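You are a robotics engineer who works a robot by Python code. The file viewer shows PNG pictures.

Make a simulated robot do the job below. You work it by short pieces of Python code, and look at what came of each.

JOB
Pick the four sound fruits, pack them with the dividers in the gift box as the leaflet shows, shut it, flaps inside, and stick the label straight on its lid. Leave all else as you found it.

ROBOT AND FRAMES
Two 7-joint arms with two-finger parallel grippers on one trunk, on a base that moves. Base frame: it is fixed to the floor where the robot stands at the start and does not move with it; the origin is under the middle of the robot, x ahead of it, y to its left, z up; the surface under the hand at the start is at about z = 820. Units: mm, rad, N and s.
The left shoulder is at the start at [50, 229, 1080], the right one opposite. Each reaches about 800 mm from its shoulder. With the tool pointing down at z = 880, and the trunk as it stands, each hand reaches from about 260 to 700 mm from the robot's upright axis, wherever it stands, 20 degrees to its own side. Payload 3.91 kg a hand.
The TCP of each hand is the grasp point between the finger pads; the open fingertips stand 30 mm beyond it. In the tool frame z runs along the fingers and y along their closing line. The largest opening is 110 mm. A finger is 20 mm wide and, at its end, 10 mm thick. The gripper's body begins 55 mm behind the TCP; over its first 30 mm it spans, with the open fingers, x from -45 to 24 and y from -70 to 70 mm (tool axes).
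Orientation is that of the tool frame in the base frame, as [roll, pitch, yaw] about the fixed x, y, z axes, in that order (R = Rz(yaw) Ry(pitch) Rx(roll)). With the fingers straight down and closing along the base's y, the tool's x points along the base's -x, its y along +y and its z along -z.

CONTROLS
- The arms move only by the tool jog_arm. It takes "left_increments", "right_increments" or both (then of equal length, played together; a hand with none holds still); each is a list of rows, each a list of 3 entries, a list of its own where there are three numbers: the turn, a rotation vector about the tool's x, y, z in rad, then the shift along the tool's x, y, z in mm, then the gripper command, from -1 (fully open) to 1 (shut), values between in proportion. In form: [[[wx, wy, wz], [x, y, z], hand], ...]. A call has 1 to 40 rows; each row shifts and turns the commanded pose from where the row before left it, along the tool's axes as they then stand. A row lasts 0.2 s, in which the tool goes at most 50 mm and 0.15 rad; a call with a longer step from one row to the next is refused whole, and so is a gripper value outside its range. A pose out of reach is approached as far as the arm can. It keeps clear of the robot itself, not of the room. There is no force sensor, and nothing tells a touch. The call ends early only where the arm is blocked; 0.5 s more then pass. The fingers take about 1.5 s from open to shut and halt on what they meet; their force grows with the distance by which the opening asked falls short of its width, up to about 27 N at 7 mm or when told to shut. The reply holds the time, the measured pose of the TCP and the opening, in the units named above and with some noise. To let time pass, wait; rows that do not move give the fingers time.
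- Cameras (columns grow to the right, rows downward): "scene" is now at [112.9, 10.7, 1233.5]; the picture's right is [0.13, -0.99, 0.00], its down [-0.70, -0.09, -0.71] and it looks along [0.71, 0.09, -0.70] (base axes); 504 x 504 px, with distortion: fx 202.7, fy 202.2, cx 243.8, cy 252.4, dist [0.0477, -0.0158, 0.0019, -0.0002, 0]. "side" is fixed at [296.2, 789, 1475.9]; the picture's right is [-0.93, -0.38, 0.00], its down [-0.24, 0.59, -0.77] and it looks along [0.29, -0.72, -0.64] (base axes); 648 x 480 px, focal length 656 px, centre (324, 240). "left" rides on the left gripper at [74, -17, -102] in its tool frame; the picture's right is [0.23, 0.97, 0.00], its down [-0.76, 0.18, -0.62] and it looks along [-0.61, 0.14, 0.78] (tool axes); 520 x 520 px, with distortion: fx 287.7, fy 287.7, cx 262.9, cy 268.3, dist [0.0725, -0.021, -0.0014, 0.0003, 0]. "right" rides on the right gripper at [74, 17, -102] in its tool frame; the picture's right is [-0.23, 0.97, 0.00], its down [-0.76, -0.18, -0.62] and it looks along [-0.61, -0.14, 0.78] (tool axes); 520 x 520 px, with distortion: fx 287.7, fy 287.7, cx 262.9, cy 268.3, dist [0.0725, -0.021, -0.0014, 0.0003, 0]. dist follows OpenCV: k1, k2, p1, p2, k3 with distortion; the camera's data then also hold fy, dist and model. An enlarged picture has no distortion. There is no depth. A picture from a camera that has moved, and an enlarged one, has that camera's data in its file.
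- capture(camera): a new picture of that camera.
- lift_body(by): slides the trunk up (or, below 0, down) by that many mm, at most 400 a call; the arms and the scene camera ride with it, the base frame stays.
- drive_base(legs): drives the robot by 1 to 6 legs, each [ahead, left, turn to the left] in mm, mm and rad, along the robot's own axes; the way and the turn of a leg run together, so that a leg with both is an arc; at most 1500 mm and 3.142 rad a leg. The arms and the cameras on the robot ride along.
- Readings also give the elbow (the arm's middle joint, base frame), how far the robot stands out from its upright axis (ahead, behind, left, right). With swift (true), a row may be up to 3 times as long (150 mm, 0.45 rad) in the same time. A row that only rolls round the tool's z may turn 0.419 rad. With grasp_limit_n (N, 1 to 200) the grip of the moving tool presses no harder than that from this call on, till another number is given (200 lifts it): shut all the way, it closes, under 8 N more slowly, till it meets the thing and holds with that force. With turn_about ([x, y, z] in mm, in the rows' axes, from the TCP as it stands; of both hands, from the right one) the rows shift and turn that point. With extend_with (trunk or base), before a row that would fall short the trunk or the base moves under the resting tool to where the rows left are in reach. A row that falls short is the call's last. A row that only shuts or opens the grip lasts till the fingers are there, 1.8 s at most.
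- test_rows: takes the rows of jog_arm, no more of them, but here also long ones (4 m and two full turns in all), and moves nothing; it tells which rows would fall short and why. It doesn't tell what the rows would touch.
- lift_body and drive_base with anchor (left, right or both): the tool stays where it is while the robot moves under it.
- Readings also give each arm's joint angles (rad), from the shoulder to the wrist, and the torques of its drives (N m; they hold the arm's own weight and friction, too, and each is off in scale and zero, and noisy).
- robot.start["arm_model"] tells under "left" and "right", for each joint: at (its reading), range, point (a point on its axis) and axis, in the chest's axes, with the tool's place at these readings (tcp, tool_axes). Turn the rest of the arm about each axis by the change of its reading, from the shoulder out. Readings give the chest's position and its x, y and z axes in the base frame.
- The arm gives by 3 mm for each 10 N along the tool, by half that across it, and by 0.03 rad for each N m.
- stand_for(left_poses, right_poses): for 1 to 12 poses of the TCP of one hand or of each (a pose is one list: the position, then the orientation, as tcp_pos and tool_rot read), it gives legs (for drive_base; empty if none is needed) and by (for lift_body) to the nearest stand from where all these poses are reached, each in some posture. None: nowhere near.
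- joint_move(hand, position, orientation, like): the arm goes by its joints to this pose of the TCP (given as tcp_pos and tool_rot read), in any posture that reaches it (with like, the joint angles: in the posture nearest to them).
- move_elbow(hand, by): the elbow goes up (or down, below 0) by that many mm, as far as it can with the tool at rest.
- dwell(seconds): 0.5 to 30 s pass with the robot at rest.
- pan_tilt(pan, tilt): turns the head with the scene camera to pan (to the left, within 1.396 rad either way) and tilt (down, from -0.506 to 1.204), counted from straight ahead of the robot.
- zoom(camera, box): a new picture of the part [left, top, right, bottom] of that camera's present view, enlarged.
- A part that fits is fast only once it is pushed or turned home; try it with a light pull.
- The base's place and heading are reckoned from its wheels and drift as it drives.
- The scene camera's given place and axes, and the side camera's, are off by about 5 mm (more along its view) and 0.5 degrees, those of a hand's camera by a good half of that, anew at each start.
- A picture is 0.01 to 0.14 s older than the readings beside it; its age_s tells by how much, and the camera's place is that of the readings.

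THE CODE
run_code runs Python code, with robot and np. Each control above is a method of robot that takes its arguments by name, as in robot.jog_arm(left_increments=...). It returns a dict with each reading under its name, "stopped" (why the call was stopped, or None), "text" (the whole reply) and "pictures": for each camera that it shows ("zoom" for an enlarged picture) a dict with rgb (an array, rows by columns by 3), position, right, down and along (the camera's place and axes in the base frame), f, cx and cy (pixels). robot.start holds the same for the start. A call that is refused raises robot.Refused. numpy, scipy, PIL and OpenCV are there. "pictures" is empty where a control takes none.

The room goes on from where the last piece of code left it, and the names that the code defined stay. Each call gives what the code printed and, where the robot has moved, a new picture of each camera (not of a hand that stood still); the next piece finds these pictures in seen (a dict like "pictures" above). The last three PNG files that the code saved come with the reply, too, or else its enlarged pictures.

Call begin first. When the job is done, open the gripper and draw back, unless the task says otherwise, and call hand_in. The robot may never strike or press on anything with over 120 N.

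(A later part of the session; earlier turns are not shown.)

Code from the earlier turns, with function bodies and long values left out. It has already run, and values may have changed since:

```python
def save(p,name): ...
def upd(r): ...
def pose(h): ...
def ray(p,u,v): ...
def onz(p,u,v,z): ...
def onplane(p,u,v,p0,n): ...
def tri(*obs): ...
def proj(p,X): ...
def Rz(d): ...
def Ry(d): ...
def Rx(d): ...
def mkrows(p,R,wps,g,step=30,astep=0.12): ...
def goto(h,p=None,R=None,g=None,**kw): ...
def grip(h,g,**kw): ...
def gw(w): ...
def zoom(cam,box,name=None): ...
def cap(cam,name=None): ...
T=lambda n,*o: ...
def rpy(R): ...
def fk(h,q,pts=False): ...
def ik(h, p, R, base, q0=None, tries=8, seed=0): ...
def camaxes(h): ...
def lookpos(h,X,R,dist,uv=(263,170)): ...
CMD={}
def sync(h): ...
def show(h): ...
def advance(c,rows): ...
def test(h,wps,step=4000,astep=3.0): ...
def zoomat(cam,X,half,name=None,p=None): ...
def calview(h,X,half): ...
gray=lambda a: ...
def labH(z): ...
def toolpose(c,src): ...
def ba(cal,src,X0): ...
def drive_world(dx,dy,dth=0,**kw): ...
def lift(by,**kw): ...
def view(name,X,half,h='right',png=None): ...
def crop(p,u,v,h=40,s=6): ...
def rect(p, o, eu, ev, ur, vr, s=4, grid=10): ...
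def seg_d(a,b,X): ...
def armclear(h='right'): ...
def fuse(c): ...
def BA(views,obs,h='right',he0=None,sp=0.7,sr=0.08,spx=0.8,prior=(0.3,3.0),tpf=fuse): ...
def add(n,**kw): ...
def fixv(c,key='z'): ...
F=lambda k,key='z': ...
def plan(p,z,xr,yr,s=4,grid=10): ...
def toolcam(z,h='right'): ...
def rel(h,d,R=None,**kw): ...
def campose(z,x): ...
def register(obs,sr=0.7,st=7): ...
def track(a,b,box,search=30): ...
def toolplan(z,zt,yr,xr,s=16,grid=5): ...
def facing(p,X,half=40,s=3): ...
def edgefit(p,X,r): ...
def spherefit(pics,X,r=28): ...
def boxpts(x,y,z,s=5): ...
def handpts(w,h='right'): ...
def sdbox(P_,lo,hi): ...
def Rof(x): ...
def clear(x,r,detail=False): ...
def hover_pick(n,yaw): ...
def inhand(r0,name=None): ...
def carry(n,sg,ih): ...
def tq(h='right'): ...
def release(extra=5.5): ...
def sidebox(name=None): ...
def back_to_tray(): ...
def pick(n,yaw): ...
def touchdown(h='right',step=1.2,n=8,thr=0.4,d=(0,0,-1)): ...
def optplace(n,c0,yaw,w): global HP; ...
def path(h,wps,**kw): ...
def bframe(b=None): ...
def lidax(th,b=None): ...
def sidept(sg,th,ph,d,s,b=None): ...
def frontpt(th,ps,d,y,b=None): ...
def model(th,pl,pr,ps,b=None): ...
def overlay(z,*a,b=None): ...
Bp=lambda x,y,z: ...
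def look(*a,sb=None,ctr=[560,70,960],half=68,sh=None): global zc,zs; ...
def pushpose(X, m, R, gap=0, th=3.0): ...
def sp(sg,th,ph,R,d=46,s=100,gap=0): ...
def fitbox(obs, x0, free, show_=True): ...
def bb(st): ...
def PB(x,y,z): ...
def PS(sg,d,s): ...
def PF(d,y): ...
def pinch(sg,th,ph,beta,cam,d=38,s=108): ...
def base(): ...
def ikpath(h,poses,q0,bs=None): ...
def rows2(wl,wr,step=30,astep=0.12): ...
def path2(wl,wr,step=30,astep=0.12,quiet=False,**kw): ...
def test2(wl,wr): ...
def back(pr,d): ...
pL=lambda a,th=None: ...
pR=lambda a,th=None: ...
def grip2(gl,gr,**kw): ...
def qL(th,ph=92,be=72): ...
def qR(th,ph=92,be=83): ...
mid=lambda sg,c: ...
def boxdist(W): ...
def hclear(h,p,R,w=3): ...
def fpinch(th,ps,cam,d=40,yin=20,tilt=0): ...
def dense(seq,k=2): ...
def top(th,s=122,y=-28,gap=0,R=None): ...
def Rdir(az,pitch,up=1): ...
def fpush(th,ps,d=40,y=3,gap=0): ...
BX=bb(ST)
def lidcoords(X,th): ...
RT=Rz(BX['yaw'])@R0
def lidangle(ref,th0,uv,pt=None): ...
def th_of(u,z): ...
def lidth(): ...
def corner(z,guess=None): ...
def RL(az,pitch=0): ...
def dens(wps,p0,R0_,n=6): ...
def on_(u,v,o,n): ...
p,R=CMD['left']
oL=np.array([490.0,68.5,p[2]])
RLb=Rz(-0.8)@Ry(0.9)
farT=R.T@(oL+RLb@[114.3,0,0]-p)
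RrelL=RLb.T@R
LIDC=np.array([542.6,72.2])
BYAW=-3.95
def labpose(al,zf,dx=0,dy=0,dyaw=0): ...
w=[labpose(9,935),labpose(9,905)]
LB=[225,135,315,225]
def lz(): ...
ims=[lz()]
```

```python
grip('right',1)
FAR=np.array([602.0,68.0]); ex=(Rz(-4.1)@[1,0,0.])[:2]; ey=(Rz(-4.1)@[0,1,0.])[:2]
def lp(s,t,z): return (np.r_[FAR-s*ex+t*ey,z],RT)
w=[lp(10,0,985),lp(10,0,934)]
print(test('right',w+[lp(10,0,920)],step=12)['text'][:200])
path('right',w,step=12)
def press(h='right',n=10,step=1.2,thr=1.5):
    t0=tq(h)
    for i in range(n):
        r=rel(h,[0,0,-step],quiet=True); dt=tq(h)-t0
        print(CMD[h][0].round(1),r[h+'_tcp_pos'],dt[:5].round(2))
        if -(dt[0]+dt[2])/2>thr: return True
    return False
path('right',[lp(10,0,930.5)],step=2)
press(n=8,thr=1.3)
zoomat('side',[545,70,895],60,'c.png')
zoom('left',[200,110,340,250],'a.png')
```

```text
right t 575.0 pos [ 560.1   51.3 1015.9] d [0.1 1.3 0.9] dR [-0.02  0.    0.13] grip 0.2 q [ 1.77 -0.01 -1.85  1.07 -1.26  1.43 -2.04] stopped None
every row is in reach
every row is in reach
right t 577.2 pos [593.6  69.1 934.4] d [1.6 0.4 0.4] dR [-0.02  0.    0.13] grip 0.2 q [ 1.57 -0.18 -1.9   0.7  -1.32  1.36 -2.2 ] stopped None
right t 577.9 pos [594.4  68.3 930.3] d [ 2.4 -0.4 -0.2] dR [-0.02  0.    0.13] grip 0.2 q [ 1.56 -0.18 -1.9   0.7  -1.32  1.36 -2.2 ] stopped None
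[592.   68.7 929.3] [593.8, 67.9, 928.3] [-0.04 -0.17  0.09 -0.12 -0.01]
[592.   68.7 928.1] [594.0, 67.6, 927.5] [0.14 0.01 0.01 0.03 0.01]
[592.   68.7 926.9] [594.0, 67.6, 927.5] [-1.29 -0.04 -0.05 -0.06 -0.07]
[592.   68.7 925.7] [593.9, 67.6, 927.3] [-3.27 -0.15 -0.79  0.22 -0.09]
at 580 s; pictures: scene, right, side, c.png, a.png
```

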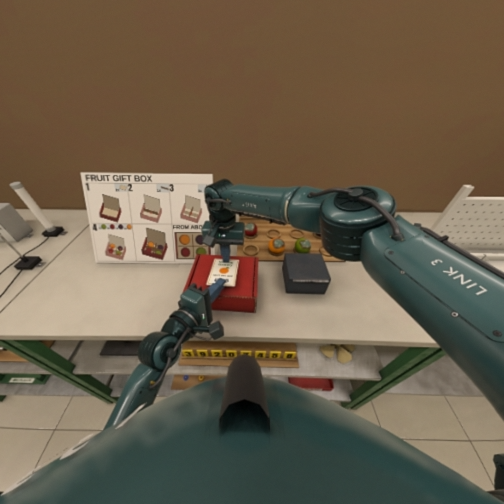

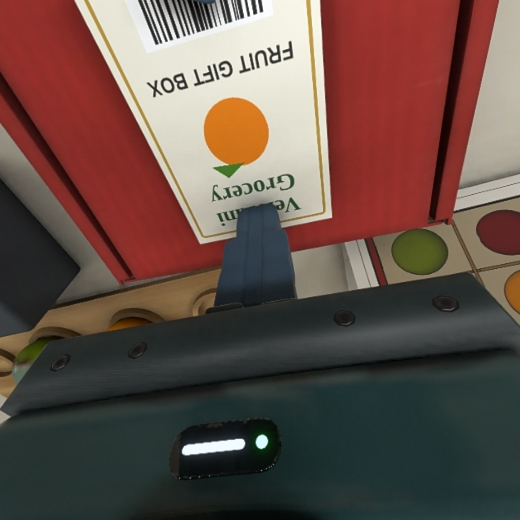

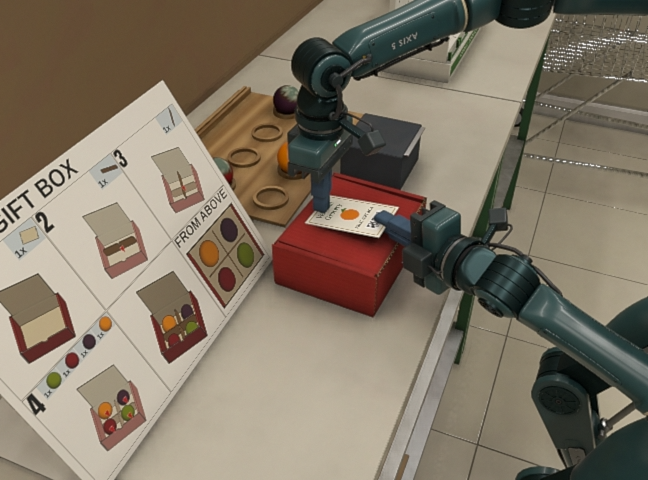

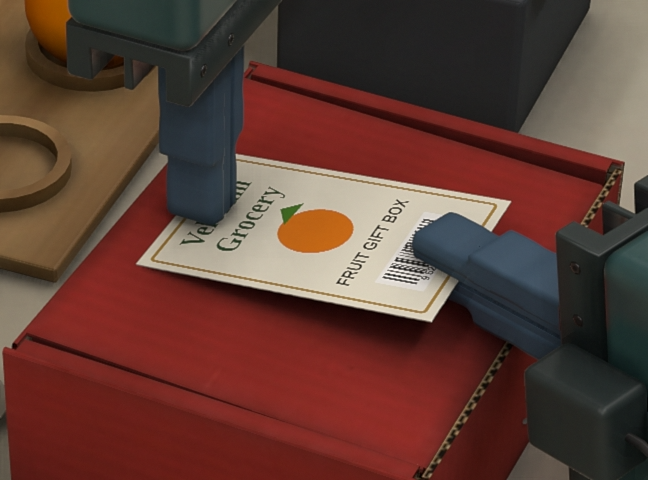

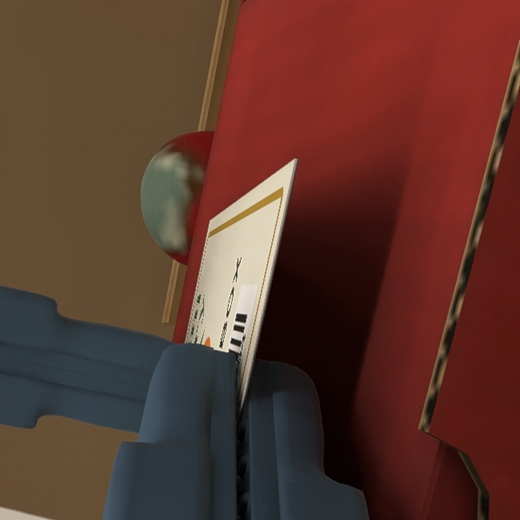

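```python
grip('left',gw(6))
rel('right',[0,0,-1.0],step=1)
zoomat('side',[545,70,895],60,'a.png')
d=-np.r_[ex,0]
rel('left',d*12+[0,0,0.5],step=2)
zoomat('side',[545,70,895],60,'b.png')
rel('left',d*22+[0,0,0.5],step=2.5)
zoomat('side',[545,70,895],60,'c.png')
```

```text
left t 580.2 pos [478.   84.6 911.4] d [ 0.7 -1.1  0.1] dR [ 0.   -0.26  0.19] grip 6.5 q [-0.24  0.07 -0.27  2.07 -2.58  0.43 -2.05] stopped None
right t 580.7 pos [595.4  68.5 927.7] d [ 3.4 -0.2  3. ] dR [-0.02  0.06  0.13] grip 0.2 q [ 1.56 -0.19 -1.9   0.69 -1.32  1.36 -2.21] stopped None
left t 582.3 pos [466.7  85.5 912.5] d [ 1.3 -1.1  0.7] dR [-0.05 -0.23  0.3 ] grip 6.3 q [-0.28  0.08 -0.27  2.1  -2.59  0.42 -2.06] stopped None
left t 584.6 pos [444.6  86.7 912.8] d [ 1.2 -1.4  0.5] dR [ 0.03 -0.33  0.25] grip 6.1 q [-0.36  0.1  -0.28  2.16 -2.6   0.4  -2.06] stopped None
at 585 s; pictures: scene, left, side, a.png, b.png, c.png
```

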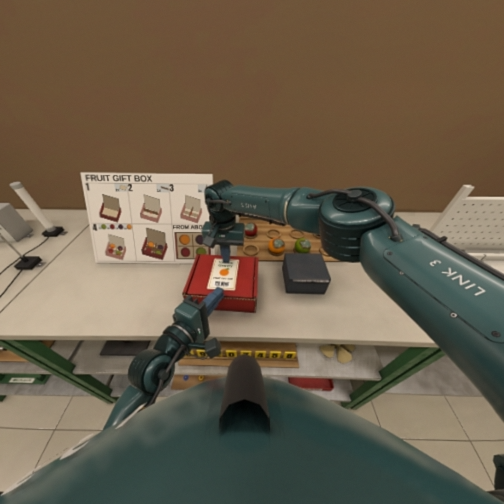

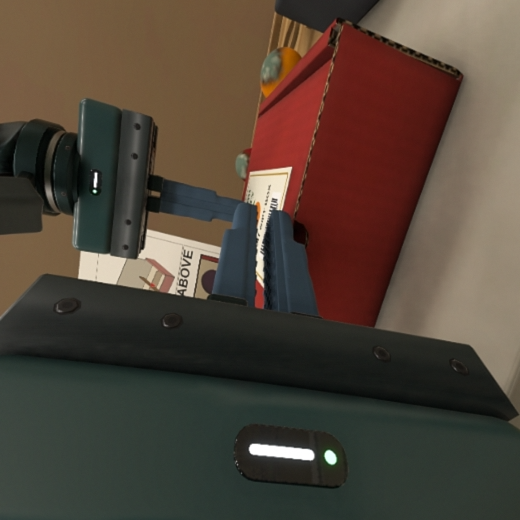

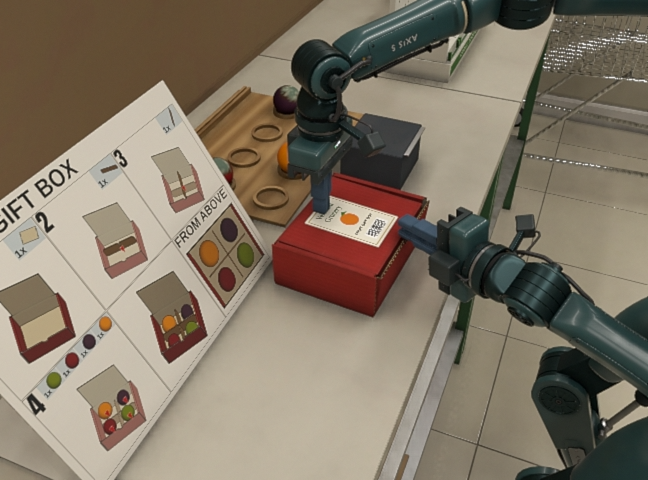

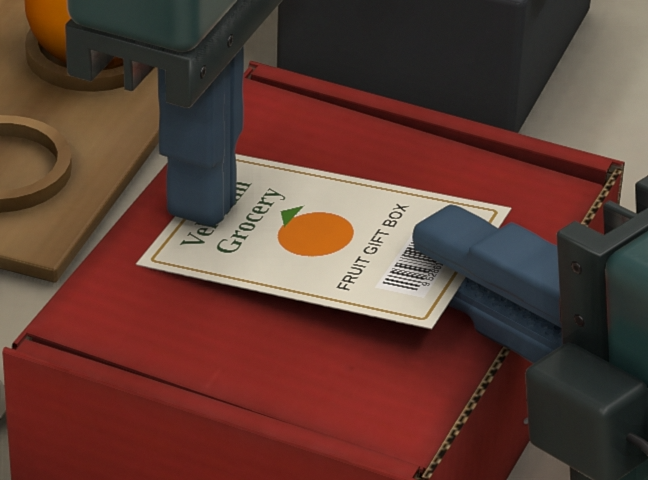

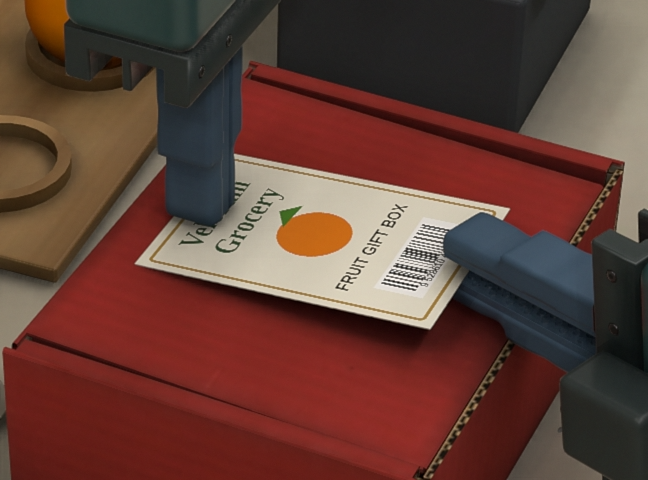

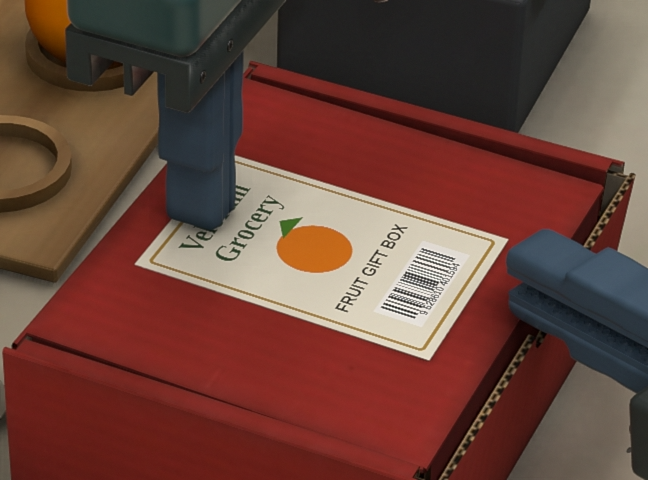

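```python
zoomat('side',[465,50,885],45,'a.png')
zoomat('scene',[470,70,880],35,'b.png')
zoom('left',[230,0,490,260],'c.png')
print(tq('left'),tq('right'),pose('left'))
```

```text
[ 0.78 -2.1   0.23  4.71  0.32 -0.94  0.08] [14.01 -0.19  3.42 -0.79  0.01 -0.21 -0.02] (array([444.6,  86.7, 912.8]), array([[-0.468, -0.135,  0.873],
       [-0.882,  0.011, -0.471],
       [ 0.054, -0.991, -0.124]]))
at 585 s; pictures: a.png, b.png, c.png
```

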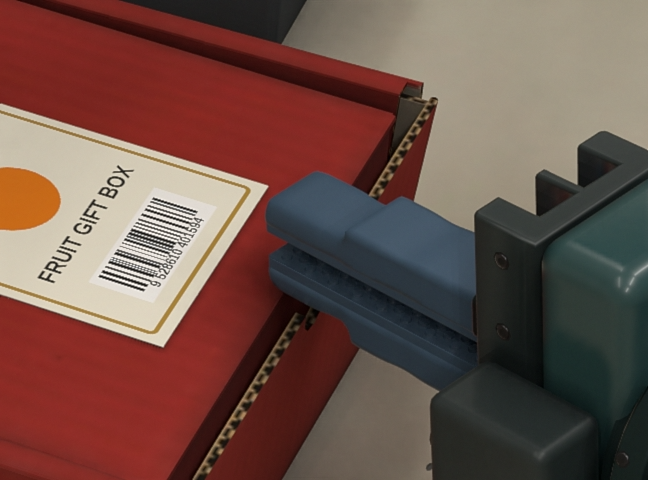

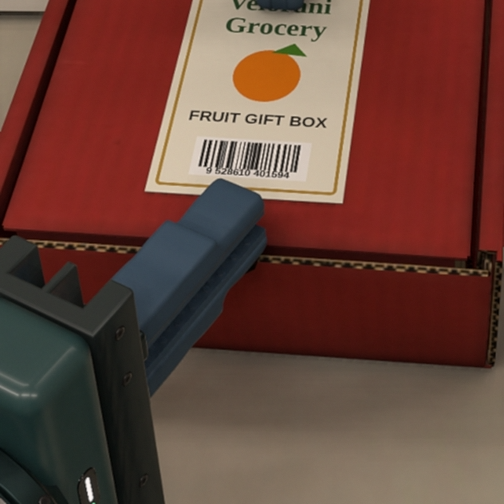

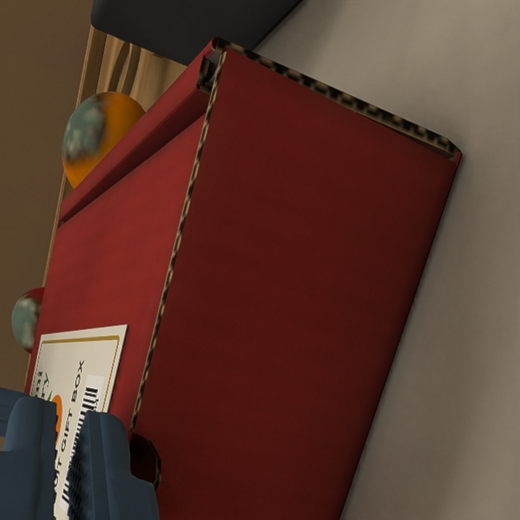

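```python
rel('left',-d*3+[0,0,8],step=2)
robot.dwell(seconds=1)
zoomat('side',[465,50,885],45,'a.png')
rel('left',d*30+[0,0,10],step=6)
zoomat('side',[480,70,870],65,'b.png')
zoomat('scene',[470,70,880],45,'c.png')
```

```text
left t 585.8 pos [448.1  85.4 919.6] d [ 1.7 -2.5 -0.7] dR [ 0.03 -0.33  0.25] grip 6.1 q [-0.35  0.08 -0.27  2.17 -2.61  0.44 -2.05] stopped None
left t 588.3 pos [418.1  89.5 929.9] d [ 1.6 -0.6 -0.4] dR [-0.05 -0.23  0.25] grip 6.1 q [-0.45  0.07 -0.27  2.27 -2.6   0.44 -2.1 ] stopped None
at 588 s; pictures: scene, left, side, a.png, b.png, c.png
```

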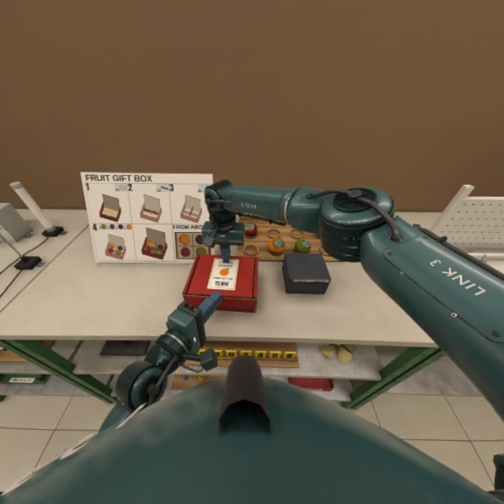

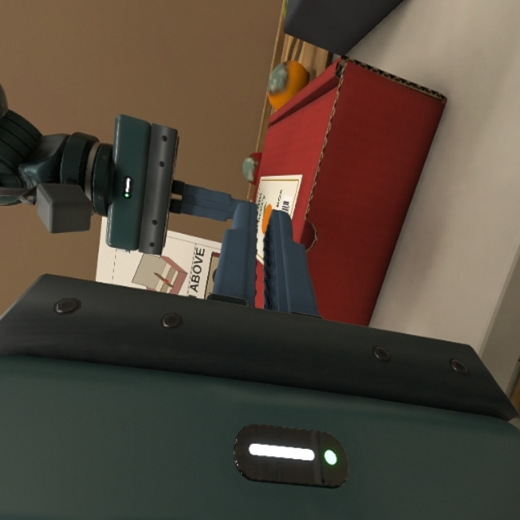

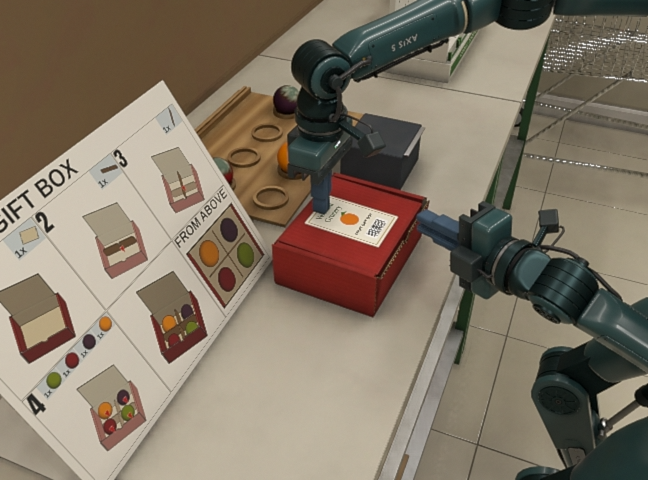

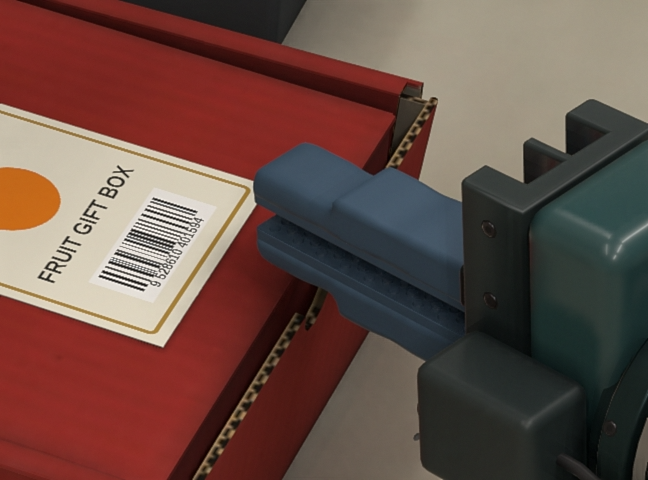

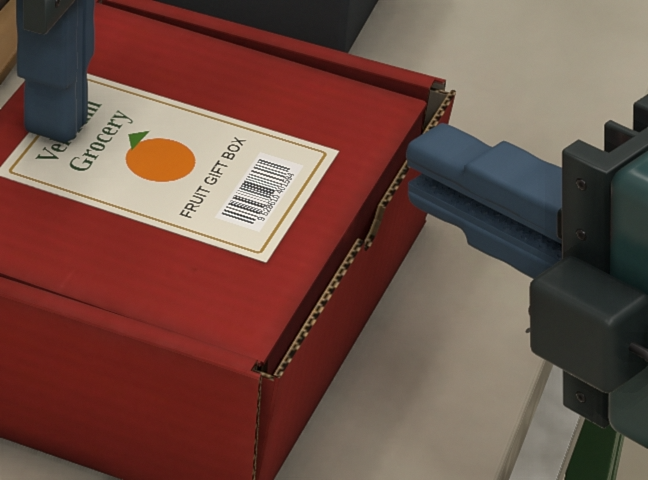

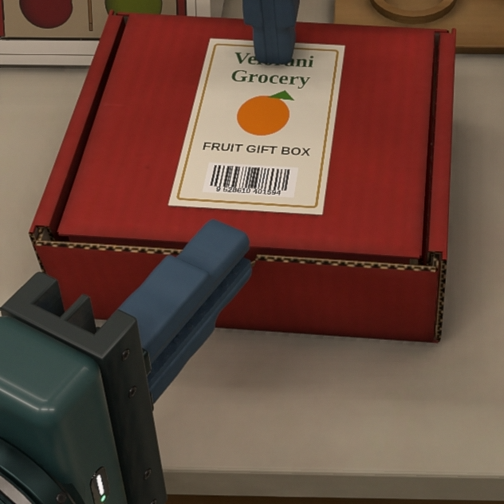

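```python
p,R=CMD['left']
path('left',[(p+[-5,110,10],R)],step=20)
print(tq('right'))
rel('right',[0,0,12],step=3)
zoomat('side',[530,70,885],65,'a.png')
path('right',[lp(57,0,937),lp(57,0,928)],step=8)
press(n=10,thr=2.2)
zoomat('side',[530,70,885],65,'b.png')
```

```text
left t 590.0 pos [413.2 198.5 940.9] d [ 1.7 -1.6  0.6] dR [ 0.   -0.26  0.19] grip 6.1 q [-0.53  0.5  -0.03  2.32 -2.23  0.3  -2.01] stopped None
[13.93 -0.53  3.26 -1.01 -0.04 -0.17  0.  ]
right t 591.2 pos [594.7  68.8 936.7] d [2.7 0.1 0. ] dR [-0.03  0.    0.01] grip 0.2 q [ 1.58 -0.18 -1.89  0.7  -1.32  1.37 -2.2 ] stopped None
right t 593.2 pos [548.4  72.  926.9] d [ 3.3 -0.1 -1.1] dR [-0.03  0.    0.01] grip 0.2 q [ 1.61 -0.08 -1.91  1.04 -1.36  1.3  -1.98] stopped None
[545.1  72.1 926.8] [547.5, 72.4, 926.5] [ 0.04 -0.1   0.03  0.13 -0.02]
[545.1  72.1 925.6] [547.5, 71.6, 925.2] [ 0.02 -0.05  0.    0.11 -0.04]
[545.1  72.1 924.4] [547.5, 73.9, 924.7] [-0.29  0.8  -0.44  0.66 -0.01]
[545.1  72.1 923.2] [547.5, 73.9, 924.7] [-1.99 -0.04 -1.13  0.24 -0.15]
[545.1  72.1 922. ] [547.5, 73.9, 924.6] [-2.83 -0.12 -1.49  0.24 -0.17]
[545.1  72.1 920.8] [547.5, 73.9, 924.6] [-3.73 -0.34 -1.98  0.13 -0.18]
at 596 s; pictures: scene, right, left, side, a.png, b.png
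```

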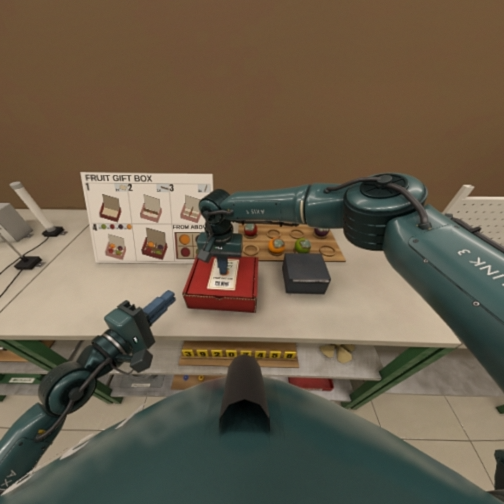

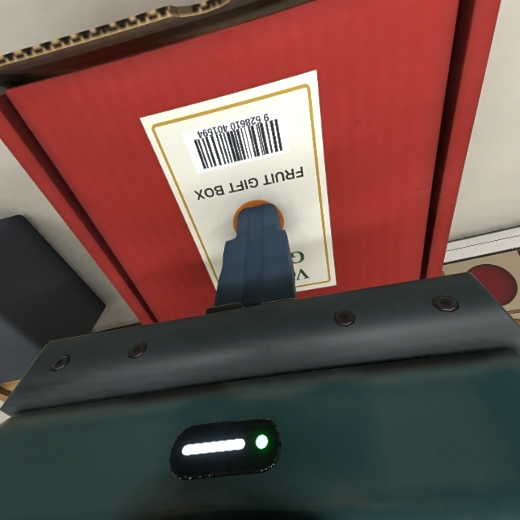

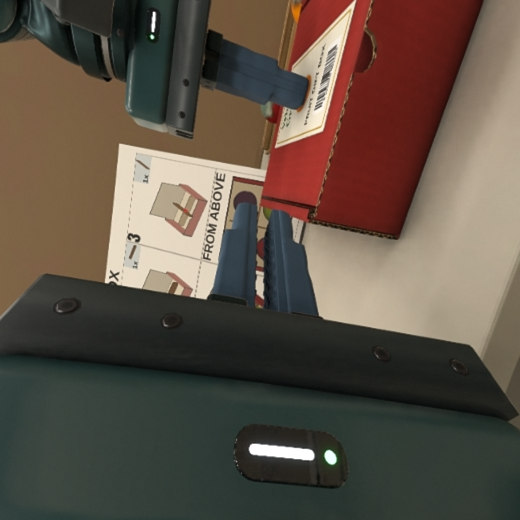

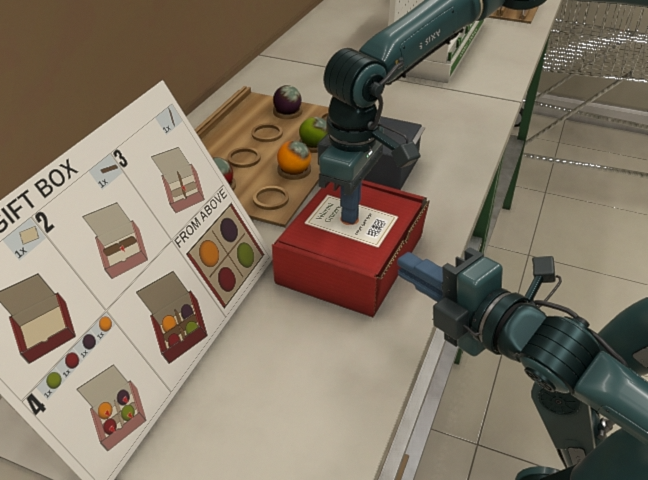

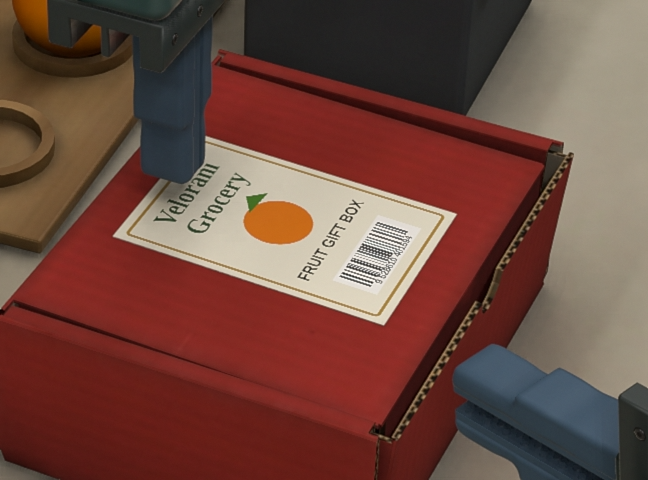

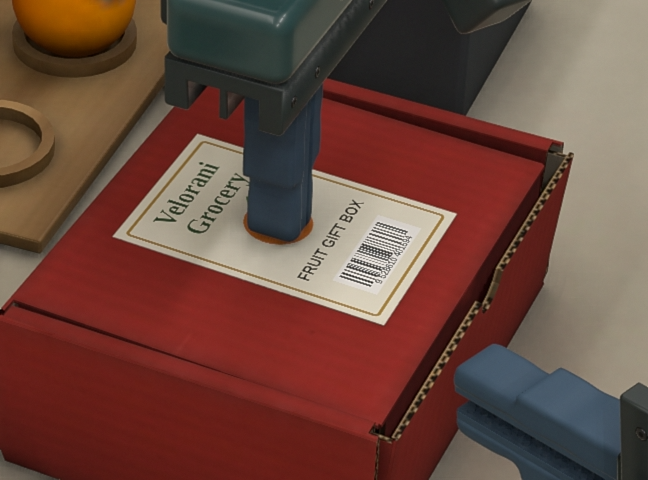

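```python
robot.dwell(seconds=1)
def dab(s,t):
    zc=926.2-0.033*s   # contact height of the TCP on the sloping lid
    c=CMD['right'][0]
    path('right',[(np.r_[c[:2],935.],RT),lp(s+2,t,935),lp(s+2,t,zc+2.5)],step=8,quiet=True)
    t0=tq('right')
    r=path('right',[lp(s+2,t,zc-3.2)],step=1.5,quiet=True); dt=tq('right')-t0
    print(s,t,CMD['right'][0].round(1),r['right_tcp_pos'],dt[:4].round(2))
    robot.dwell(seconds=0.7)
for s,t in ((80,0),(101,0),(101,25),(101,-25),(57,-25),(57,25),(32,0),(12,25),(12,-25)): dab(s,t)
c=CMD['right'][0]; path('right',[(np.r_[c[:2],940.],RT),(np.array([560,50,1010.]),RT)],step=15)
grip('right',gw(100))
view('lab12',[540,70,893],175)
save(plan(F('lab12','full'),894,(440,640),(-50,190),s=3),'a.png')
zoomat('side',[530,70,885],65,'b.png')
```

```text
80 0 [520.2  73.9 920.4] [522.8, 75.0, 923.1] [-3.85 -0.78 -2.17 -0.05]
101 0 [499.3  75.4 919.7] [502.9, 75.9, 923.0] [-3.14 -0.51 -1.84 -0.01]
101 25 [501.1 100.3 919.7] [503.3, 99.7, 923.8] [-3.29 -0.35 -1.98 -0.07]
101 -25 [497.5  50.4 919.7] [500.0, 50.8, 922.8] [-2.42 -0.04 -1.32 -0.58]
57 -25 [541.4  47.3 921.1] [544.0, 47.2, 922.7] [-2.98  0.95 -1.83  0.37]
57 25 [544.9  97.2 921.1] [547.2, 97.8, 924.5] [-2.    0.55 -1.46 -0.42]
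32 0 [568.1  70.4 921.9] [571.2, 71.1, 925.7] [-2.55 -0.14 -0.74 -0.54]
12 25 [589.8  93.9 922.6] [592.3, 94.0, 924.7] [-2.94  0.03 -0.95  0.38]
12 -25 [586.2  44.1 922.6] [588.4, 44.2, 925.6] [-2.66 -0.72 -0.79  0.29]
right t 633.1 pos [ 561.8   50.1 1010.9] d [1.8 0.1 0.9] dR [-0.03  0.   -0.1 ] grip 0.2 q [ 1.75 -0.01 -1.84  1.06 -1.28  1.43 -2.04] stopped None
right t 634.6 pos [ 561.3   50.2 1010.4] d [1.3 0.2 0.4] dR [-0.03  0.   -0.1 ] grip 99.4 q [ 1.75 -0.01 -1.84  1.07 -1.28  1.43 -2.03] stopped None
at 635 s; pictures: scene, right, side, a.png, b.png
```

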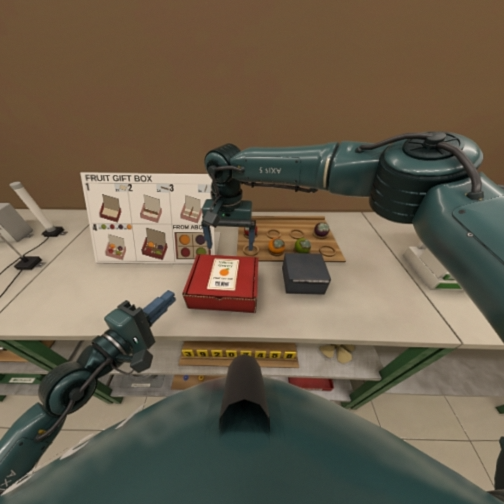

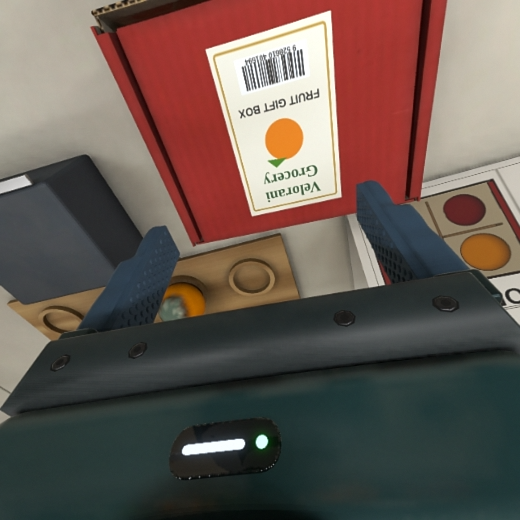

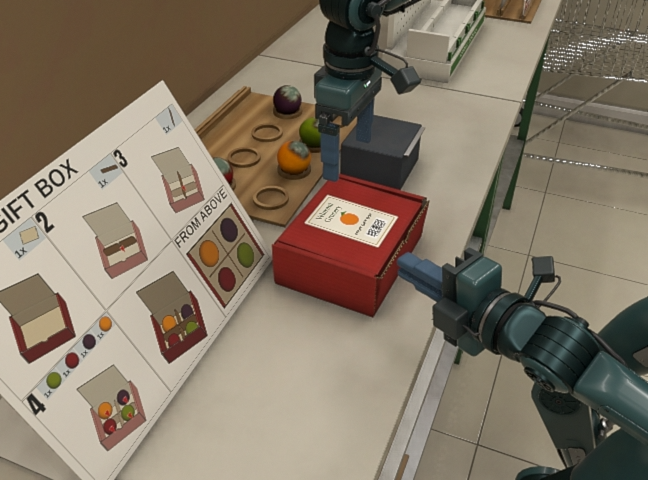

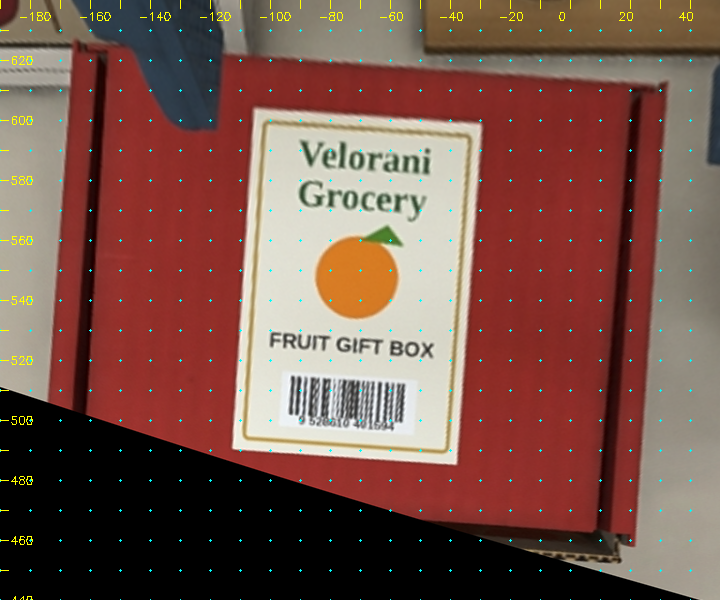

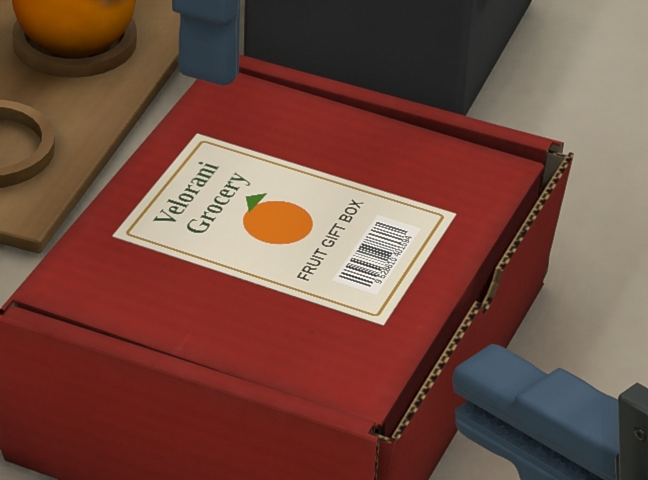

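```python
grip2(1,1) if False else None
grip('right',1); grip('left',1)
path('right',[lp(12,0,960),lp(12,0,930)],step=12)
path('right',[lp(12,0,922.4)],step=1.5)
m=-np.r_[ex,0]; XW=np.array([466.9,103,879.]); RW=RL(-30,22)
def wp(gap): return (pushpose(XW,m,RW,gap),RW)
for g in (20,0): print(wp(g)[0].round(1),hclear('left',*wp(g),w=0))
w=[(wp(25)[0]+[0,20,20],RW),wp(14)]
print(test('left',w+[wp(-2)],step=12,astep=.06)['text'][:300])
path('left',w,step=12,astep=.06)
zoomat('side',[480,70,875],55,'a.png')
zoomat('scene',[470,70,880],45,'b.png')
```

```text
right t 638.8 pos [ 561.3   50.2 1010.5] d [1.3 0.2 0.5] dR [-0.03  0.   -0.1 ] grip 0.0 q [ 1.75 -0.01 -1.84  1.07 -1.28  1.43 -2.03] stopped None
left t 639.4 pos [413.4 198.3 940.5] d [ 1.9 -1.8  0.2] dR [-0.1  -0.2   0.19] grip 0.0 q [-0.53  0.5  -0.04  2.32 -2.24  0.29 -2.  ] stopped None
right t 641.6 pos [592.3  69.2 930.7] d [2.3 0.3 0.7] dR [-0.03  0.    0.01] grip 0.0 q [ 1.56 -0.18 -1.89  0.71 -1.33  1.36 -2.2 ] stopped None
right t 643.0 pos [593.5  68.6 924.6] d [ 3.5 -0.3  2.2] dR [-0.04 -0.11 -0.1 ] grip 0.0 q [ 1.55 -0.18 -1.89  0.7  -1.34  1.35 -2.2 ] stopped None
[473.3 121.2 898.8] {'box': np.float64(-1.7), 'table': np.float64(41.0), 'disp': np.float64(212.7)}
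[453.4 122.7 898.8] {'box': np.float64(-1.7), 'table': np.float64(41.0), 'disp': np.float64(214.6)}
every row is in reach
every row is in reach
left t 645.6 pos [470.  124.7 908.4] d [2.7 3.  9.6] dR [-0.37 -2.41  1.15] grip 0.0 q [-0.22  0.18 -0.21  2.19 -2.71  0.74 -1.88] stopped None
DEVIATION []
at 646 s; pictures: scene, right, left, side, a.png, b.png
```

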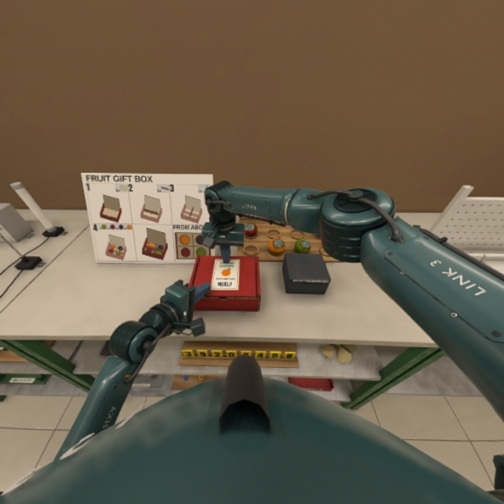

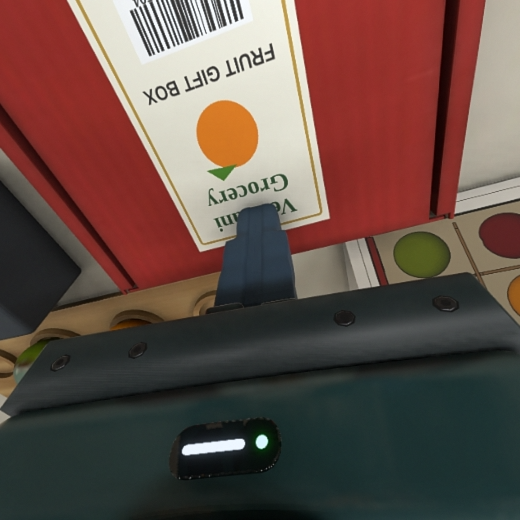

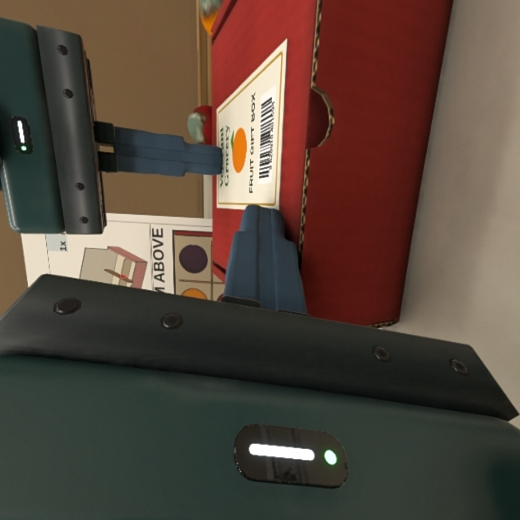

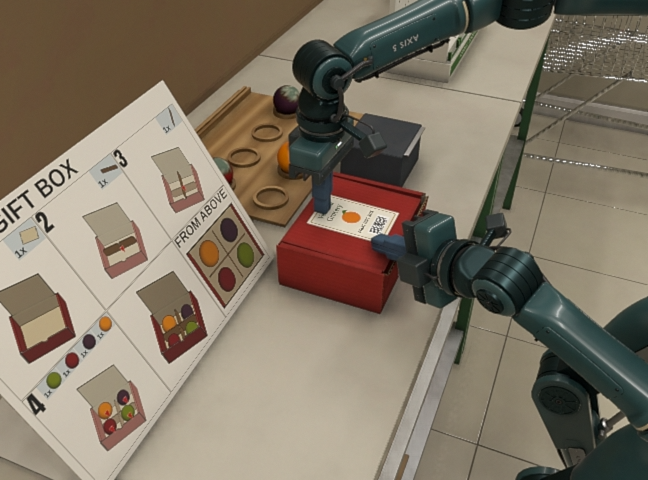

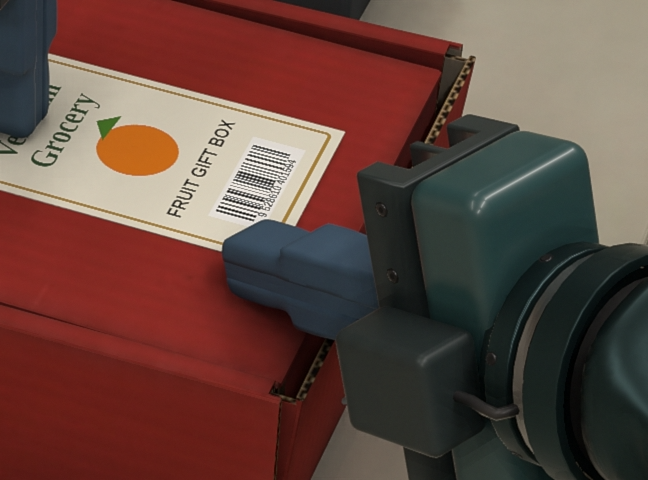

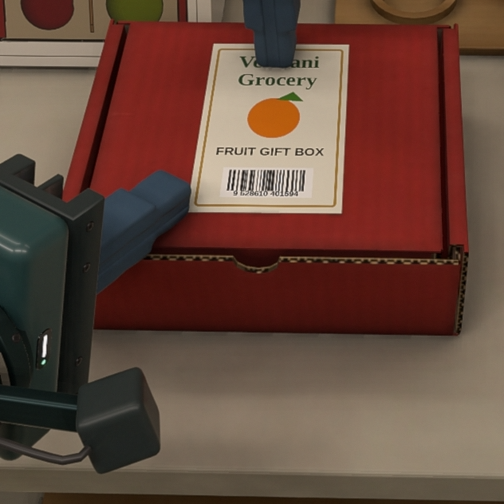

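```python
print(tq('left'))
rel('left',[0,0,14],step=4)
rel('left',[0,0,20],step=8)
print(tq('left'))
rel('left',[-55,25,0],step=15)
rel('right',[0,0,12],step=3)
path('right',[(np.array([535,45,1030.]),RT)],step=15)
grip('right',-1)
view('lab13',[540,65,893],175)
save(plan(F('lab13','full'),894,(440,640),(-60,190),s=3),'a.png')
zoomat('side',[530,70,875],70,'b.png')
zoomat('scene',[500,65,880],45,'c.png')
```

```text
[-7.21 -0.48 -5.01 -4.18  1.1   4.05  0.15]
left t 646.9 pos [467.2 119.9 912.7] d [-0.1 -1.8 -0.1] dR [-0.03 -0.17  0.25] grip 0.0 q [-0.2   0.17 -0.21  2.21 -2.71  0.82 -1.87] stopped None
left t 647.7 pos [466.8 121.4 931.9] d [-0.5 -0.3 -0.9] dR [ 0.08 -0.1   0.25] grip 0.0 q [-0.18  0.16 -0.2   2.26 -2.72  0.89 -1.84] stopped None
[ 3.14 -0.97  0.88  4.56  0.32 -0.83  0.14]
left t 649.2 pos [411.6 145.9 933.7] d [-0.7 -0.8  0.9] dR [ 0.04 -0.27  0.19] grip 0.0 q [-0.39  0.25 -0.13  2.42 -2.65  0.83 -1.86] stopped None
right t 650.3 pos [592.5  69.3 934.9] d [2.5 0.4 0.5] dR [ 0.03 -0.   -0.05] grip 0.0 q [ 1.57 -0.18 -1.88  0.72 -1.33  1.37 -2.19] stopped None
right t 652.3 pos [ 535.8   44.4 1032.5] d [ 0.8 -0.6  2.5] dR [ 0.03 -0.06 -0.05] grip 0.0 q [ 1.82  0.06 -1.82  1.23 -1.26  1.44 -1.94] stopped None
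right t 654.1 pos [ 535.9   44.5 1032.4] d [ 0.9 -0.5  2.4] dR [ 0.03 -0.06 -0.05] grip 109.9 q [ 1.81  0.06 -1.82  1.23 -1.26  1.44 -1.94] stopped None
at 654 s; pictures: scene, right, left, side, a.png, b.png, c.png
```

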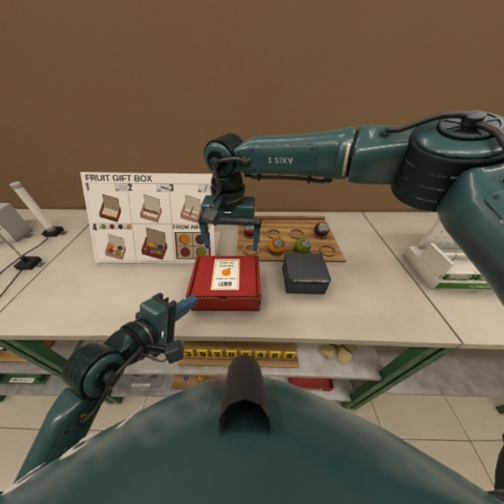

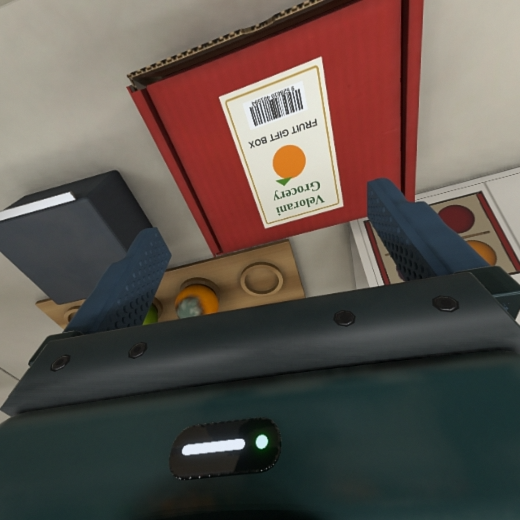

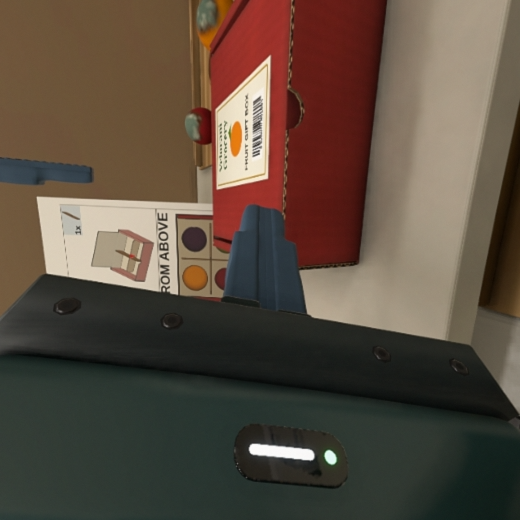

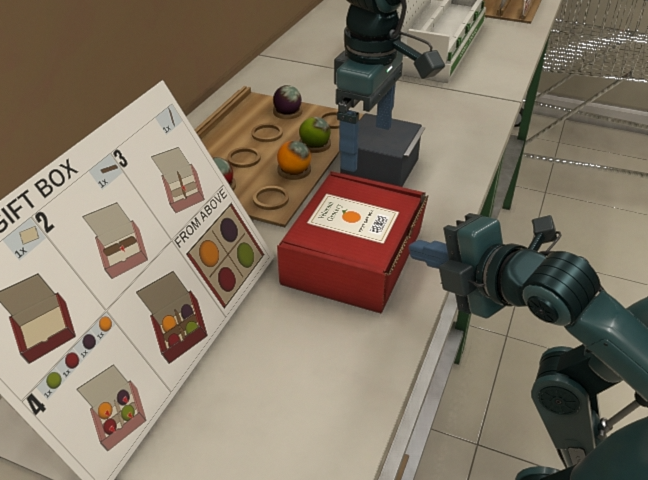

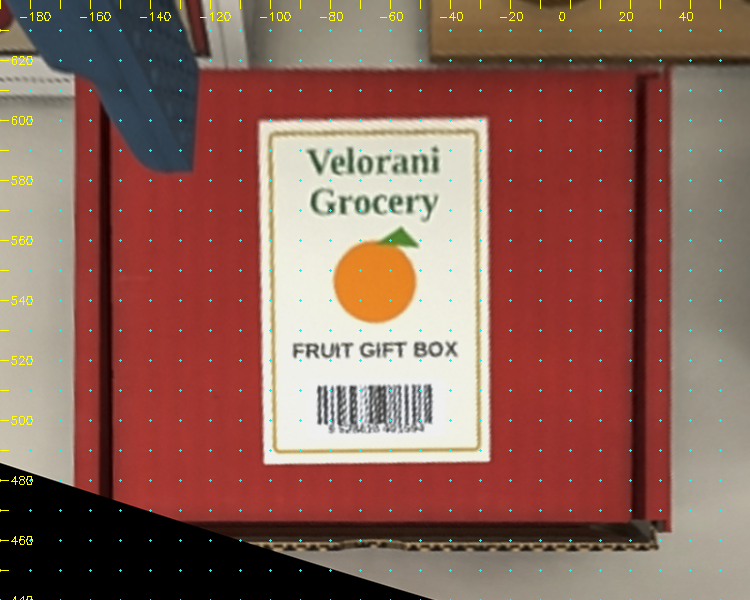

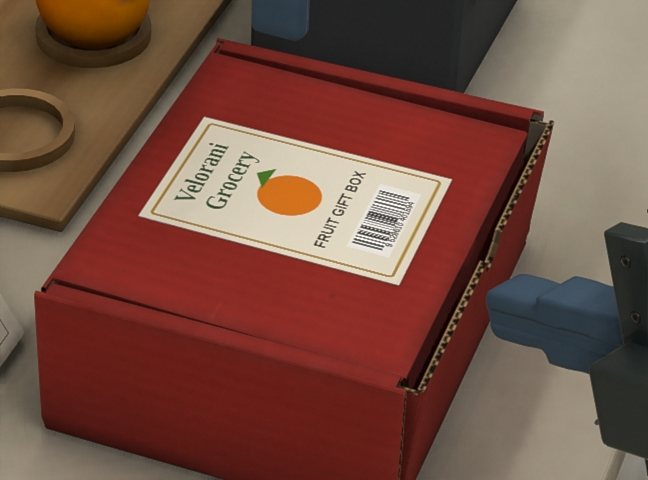

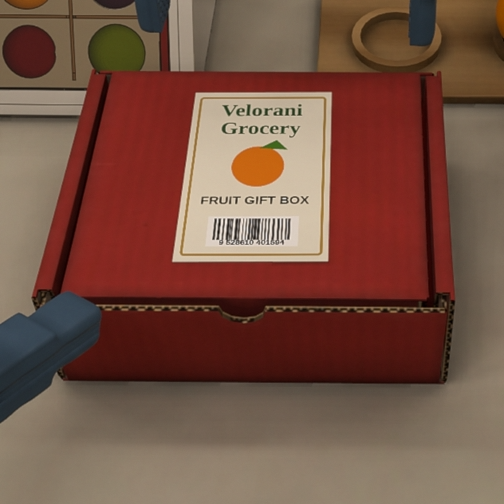

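```python
BX['x']=616.6; BX['y']=66.0; BX['yaw']=0.1
ex=(Rz(0.1)@[1,0,0.])[:2]; ey=(Rz(0.1)@[0,1,0.])[:2]; FAR=np.array([600.5,65.5])
m=np.r_[ex,0]; XW=np.array([463.3,82,875.]); RW=RL(-30,24)
def wp(gap): return (pushpose(XW,m,RW,gap,th=0),RW)
for g in (30,16,5,0): print(g,wp(g)[0].round(1),hclear('left',*wp(g),w=0))
w=[(wp(30)[0]+[0,25,15],RW),wp(18)]
D=dens(w,*CMD['left'],5); cl=[hclear('left',*x,w=0) for x in D]; print([(c['box'],c['table']) for c in cl])
tt=test('left',w+[wp(-2)],step=10,astep=.06)['text']
assert min(c['box'] for c in cl)>14 and min(c['table'] for c in cl)>12 and 'every row' in tt
grip('right',1)
path('right',[lp(12,0,975),lp(12,0,931)],step=12)
path('right',[lp(12,0,922.4)],step=1.5)
path('left',w,step=10,astep=.06)
zoomat('side',[480,70,875],55,'a.png')
zoomat('scene',[470,70,880],45,'b.png')
```

```text
30 [401.7  89.8 878.7] {'box': np.float64(28.9), 'table': np.float64(36.9), 'disp': np.float64(192.9)}
16 [415.7  89.8 878.7] {'box': np.float64(14.9), 'table': np.float64(32.9), 'disp': np.float64(188.6)}
5 [426.7  89.8 878.7] {'box': np.float64(3.9), 'table': np.float64(26.4), 'disp': np.float64(185.9)}
0 [431.7  89.8 878.7] {'box': np.float64(-1.1), 'table': np.float64(24.6), 'disp': np.float64(184.8)}
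[(np.float64(29.3), np.float64(73.1)), (np.float64(28.7), np.float64(67.4)), (np.float64(28.0), np.float64(62.2)), (np.float64(27.4), np.float64(57.4)), (np.float64(28.9), np.float64(51.9)), (np.float64(26.5), np.float64(48.9)), (np.float64(24.1), np.float64(45.8)), (np.float64(21.7), np.float64(41.9)), (np.float64(19.3), np.float64(38.1)), (np.float64(16.9), np.float64(34.3))]
every row is in reach
right t 658.9 pos [ 535.9   44.6 1032.4] d [ 0.9 -0.4  2.4] dR [ 0.03 -0.06 -0.05] grip 0.0 q [ 1.81  0.06 -1.82  1.23 -1.26  1.44 -1.94] stopped None
right t 661.5 pos [589.9  65.  932.5] d [ 1.4 -0.5  1.5] dR [ 0.03 -0.   -0.05] grip 0.0 q [ 1.57 -0.15 -1.89  0.76 -1.34  1.36 -2.17] stopped None
right t 662.8 pos [590.7  65.  925. ] d [ 2.2 -0.5  2.6] dR [ 0.07 -0.24 -0.05] grip 0.0 q [ 1.56 -0.16 -1.89  0.75 -1.34  1.34 -2.18] stopped None
left t 665.2 pos [414.9  90.1 879. ] d [1.2 0.3 0.3] dR [ 0.04 -0.27  0.31] grip 0.0 q [-0.41  0.07 -0.28  2.25 -2.83  0.73 -1.95] stopped None
at 665 s; pictures: scene, right, left, side, a.png, b.png
```

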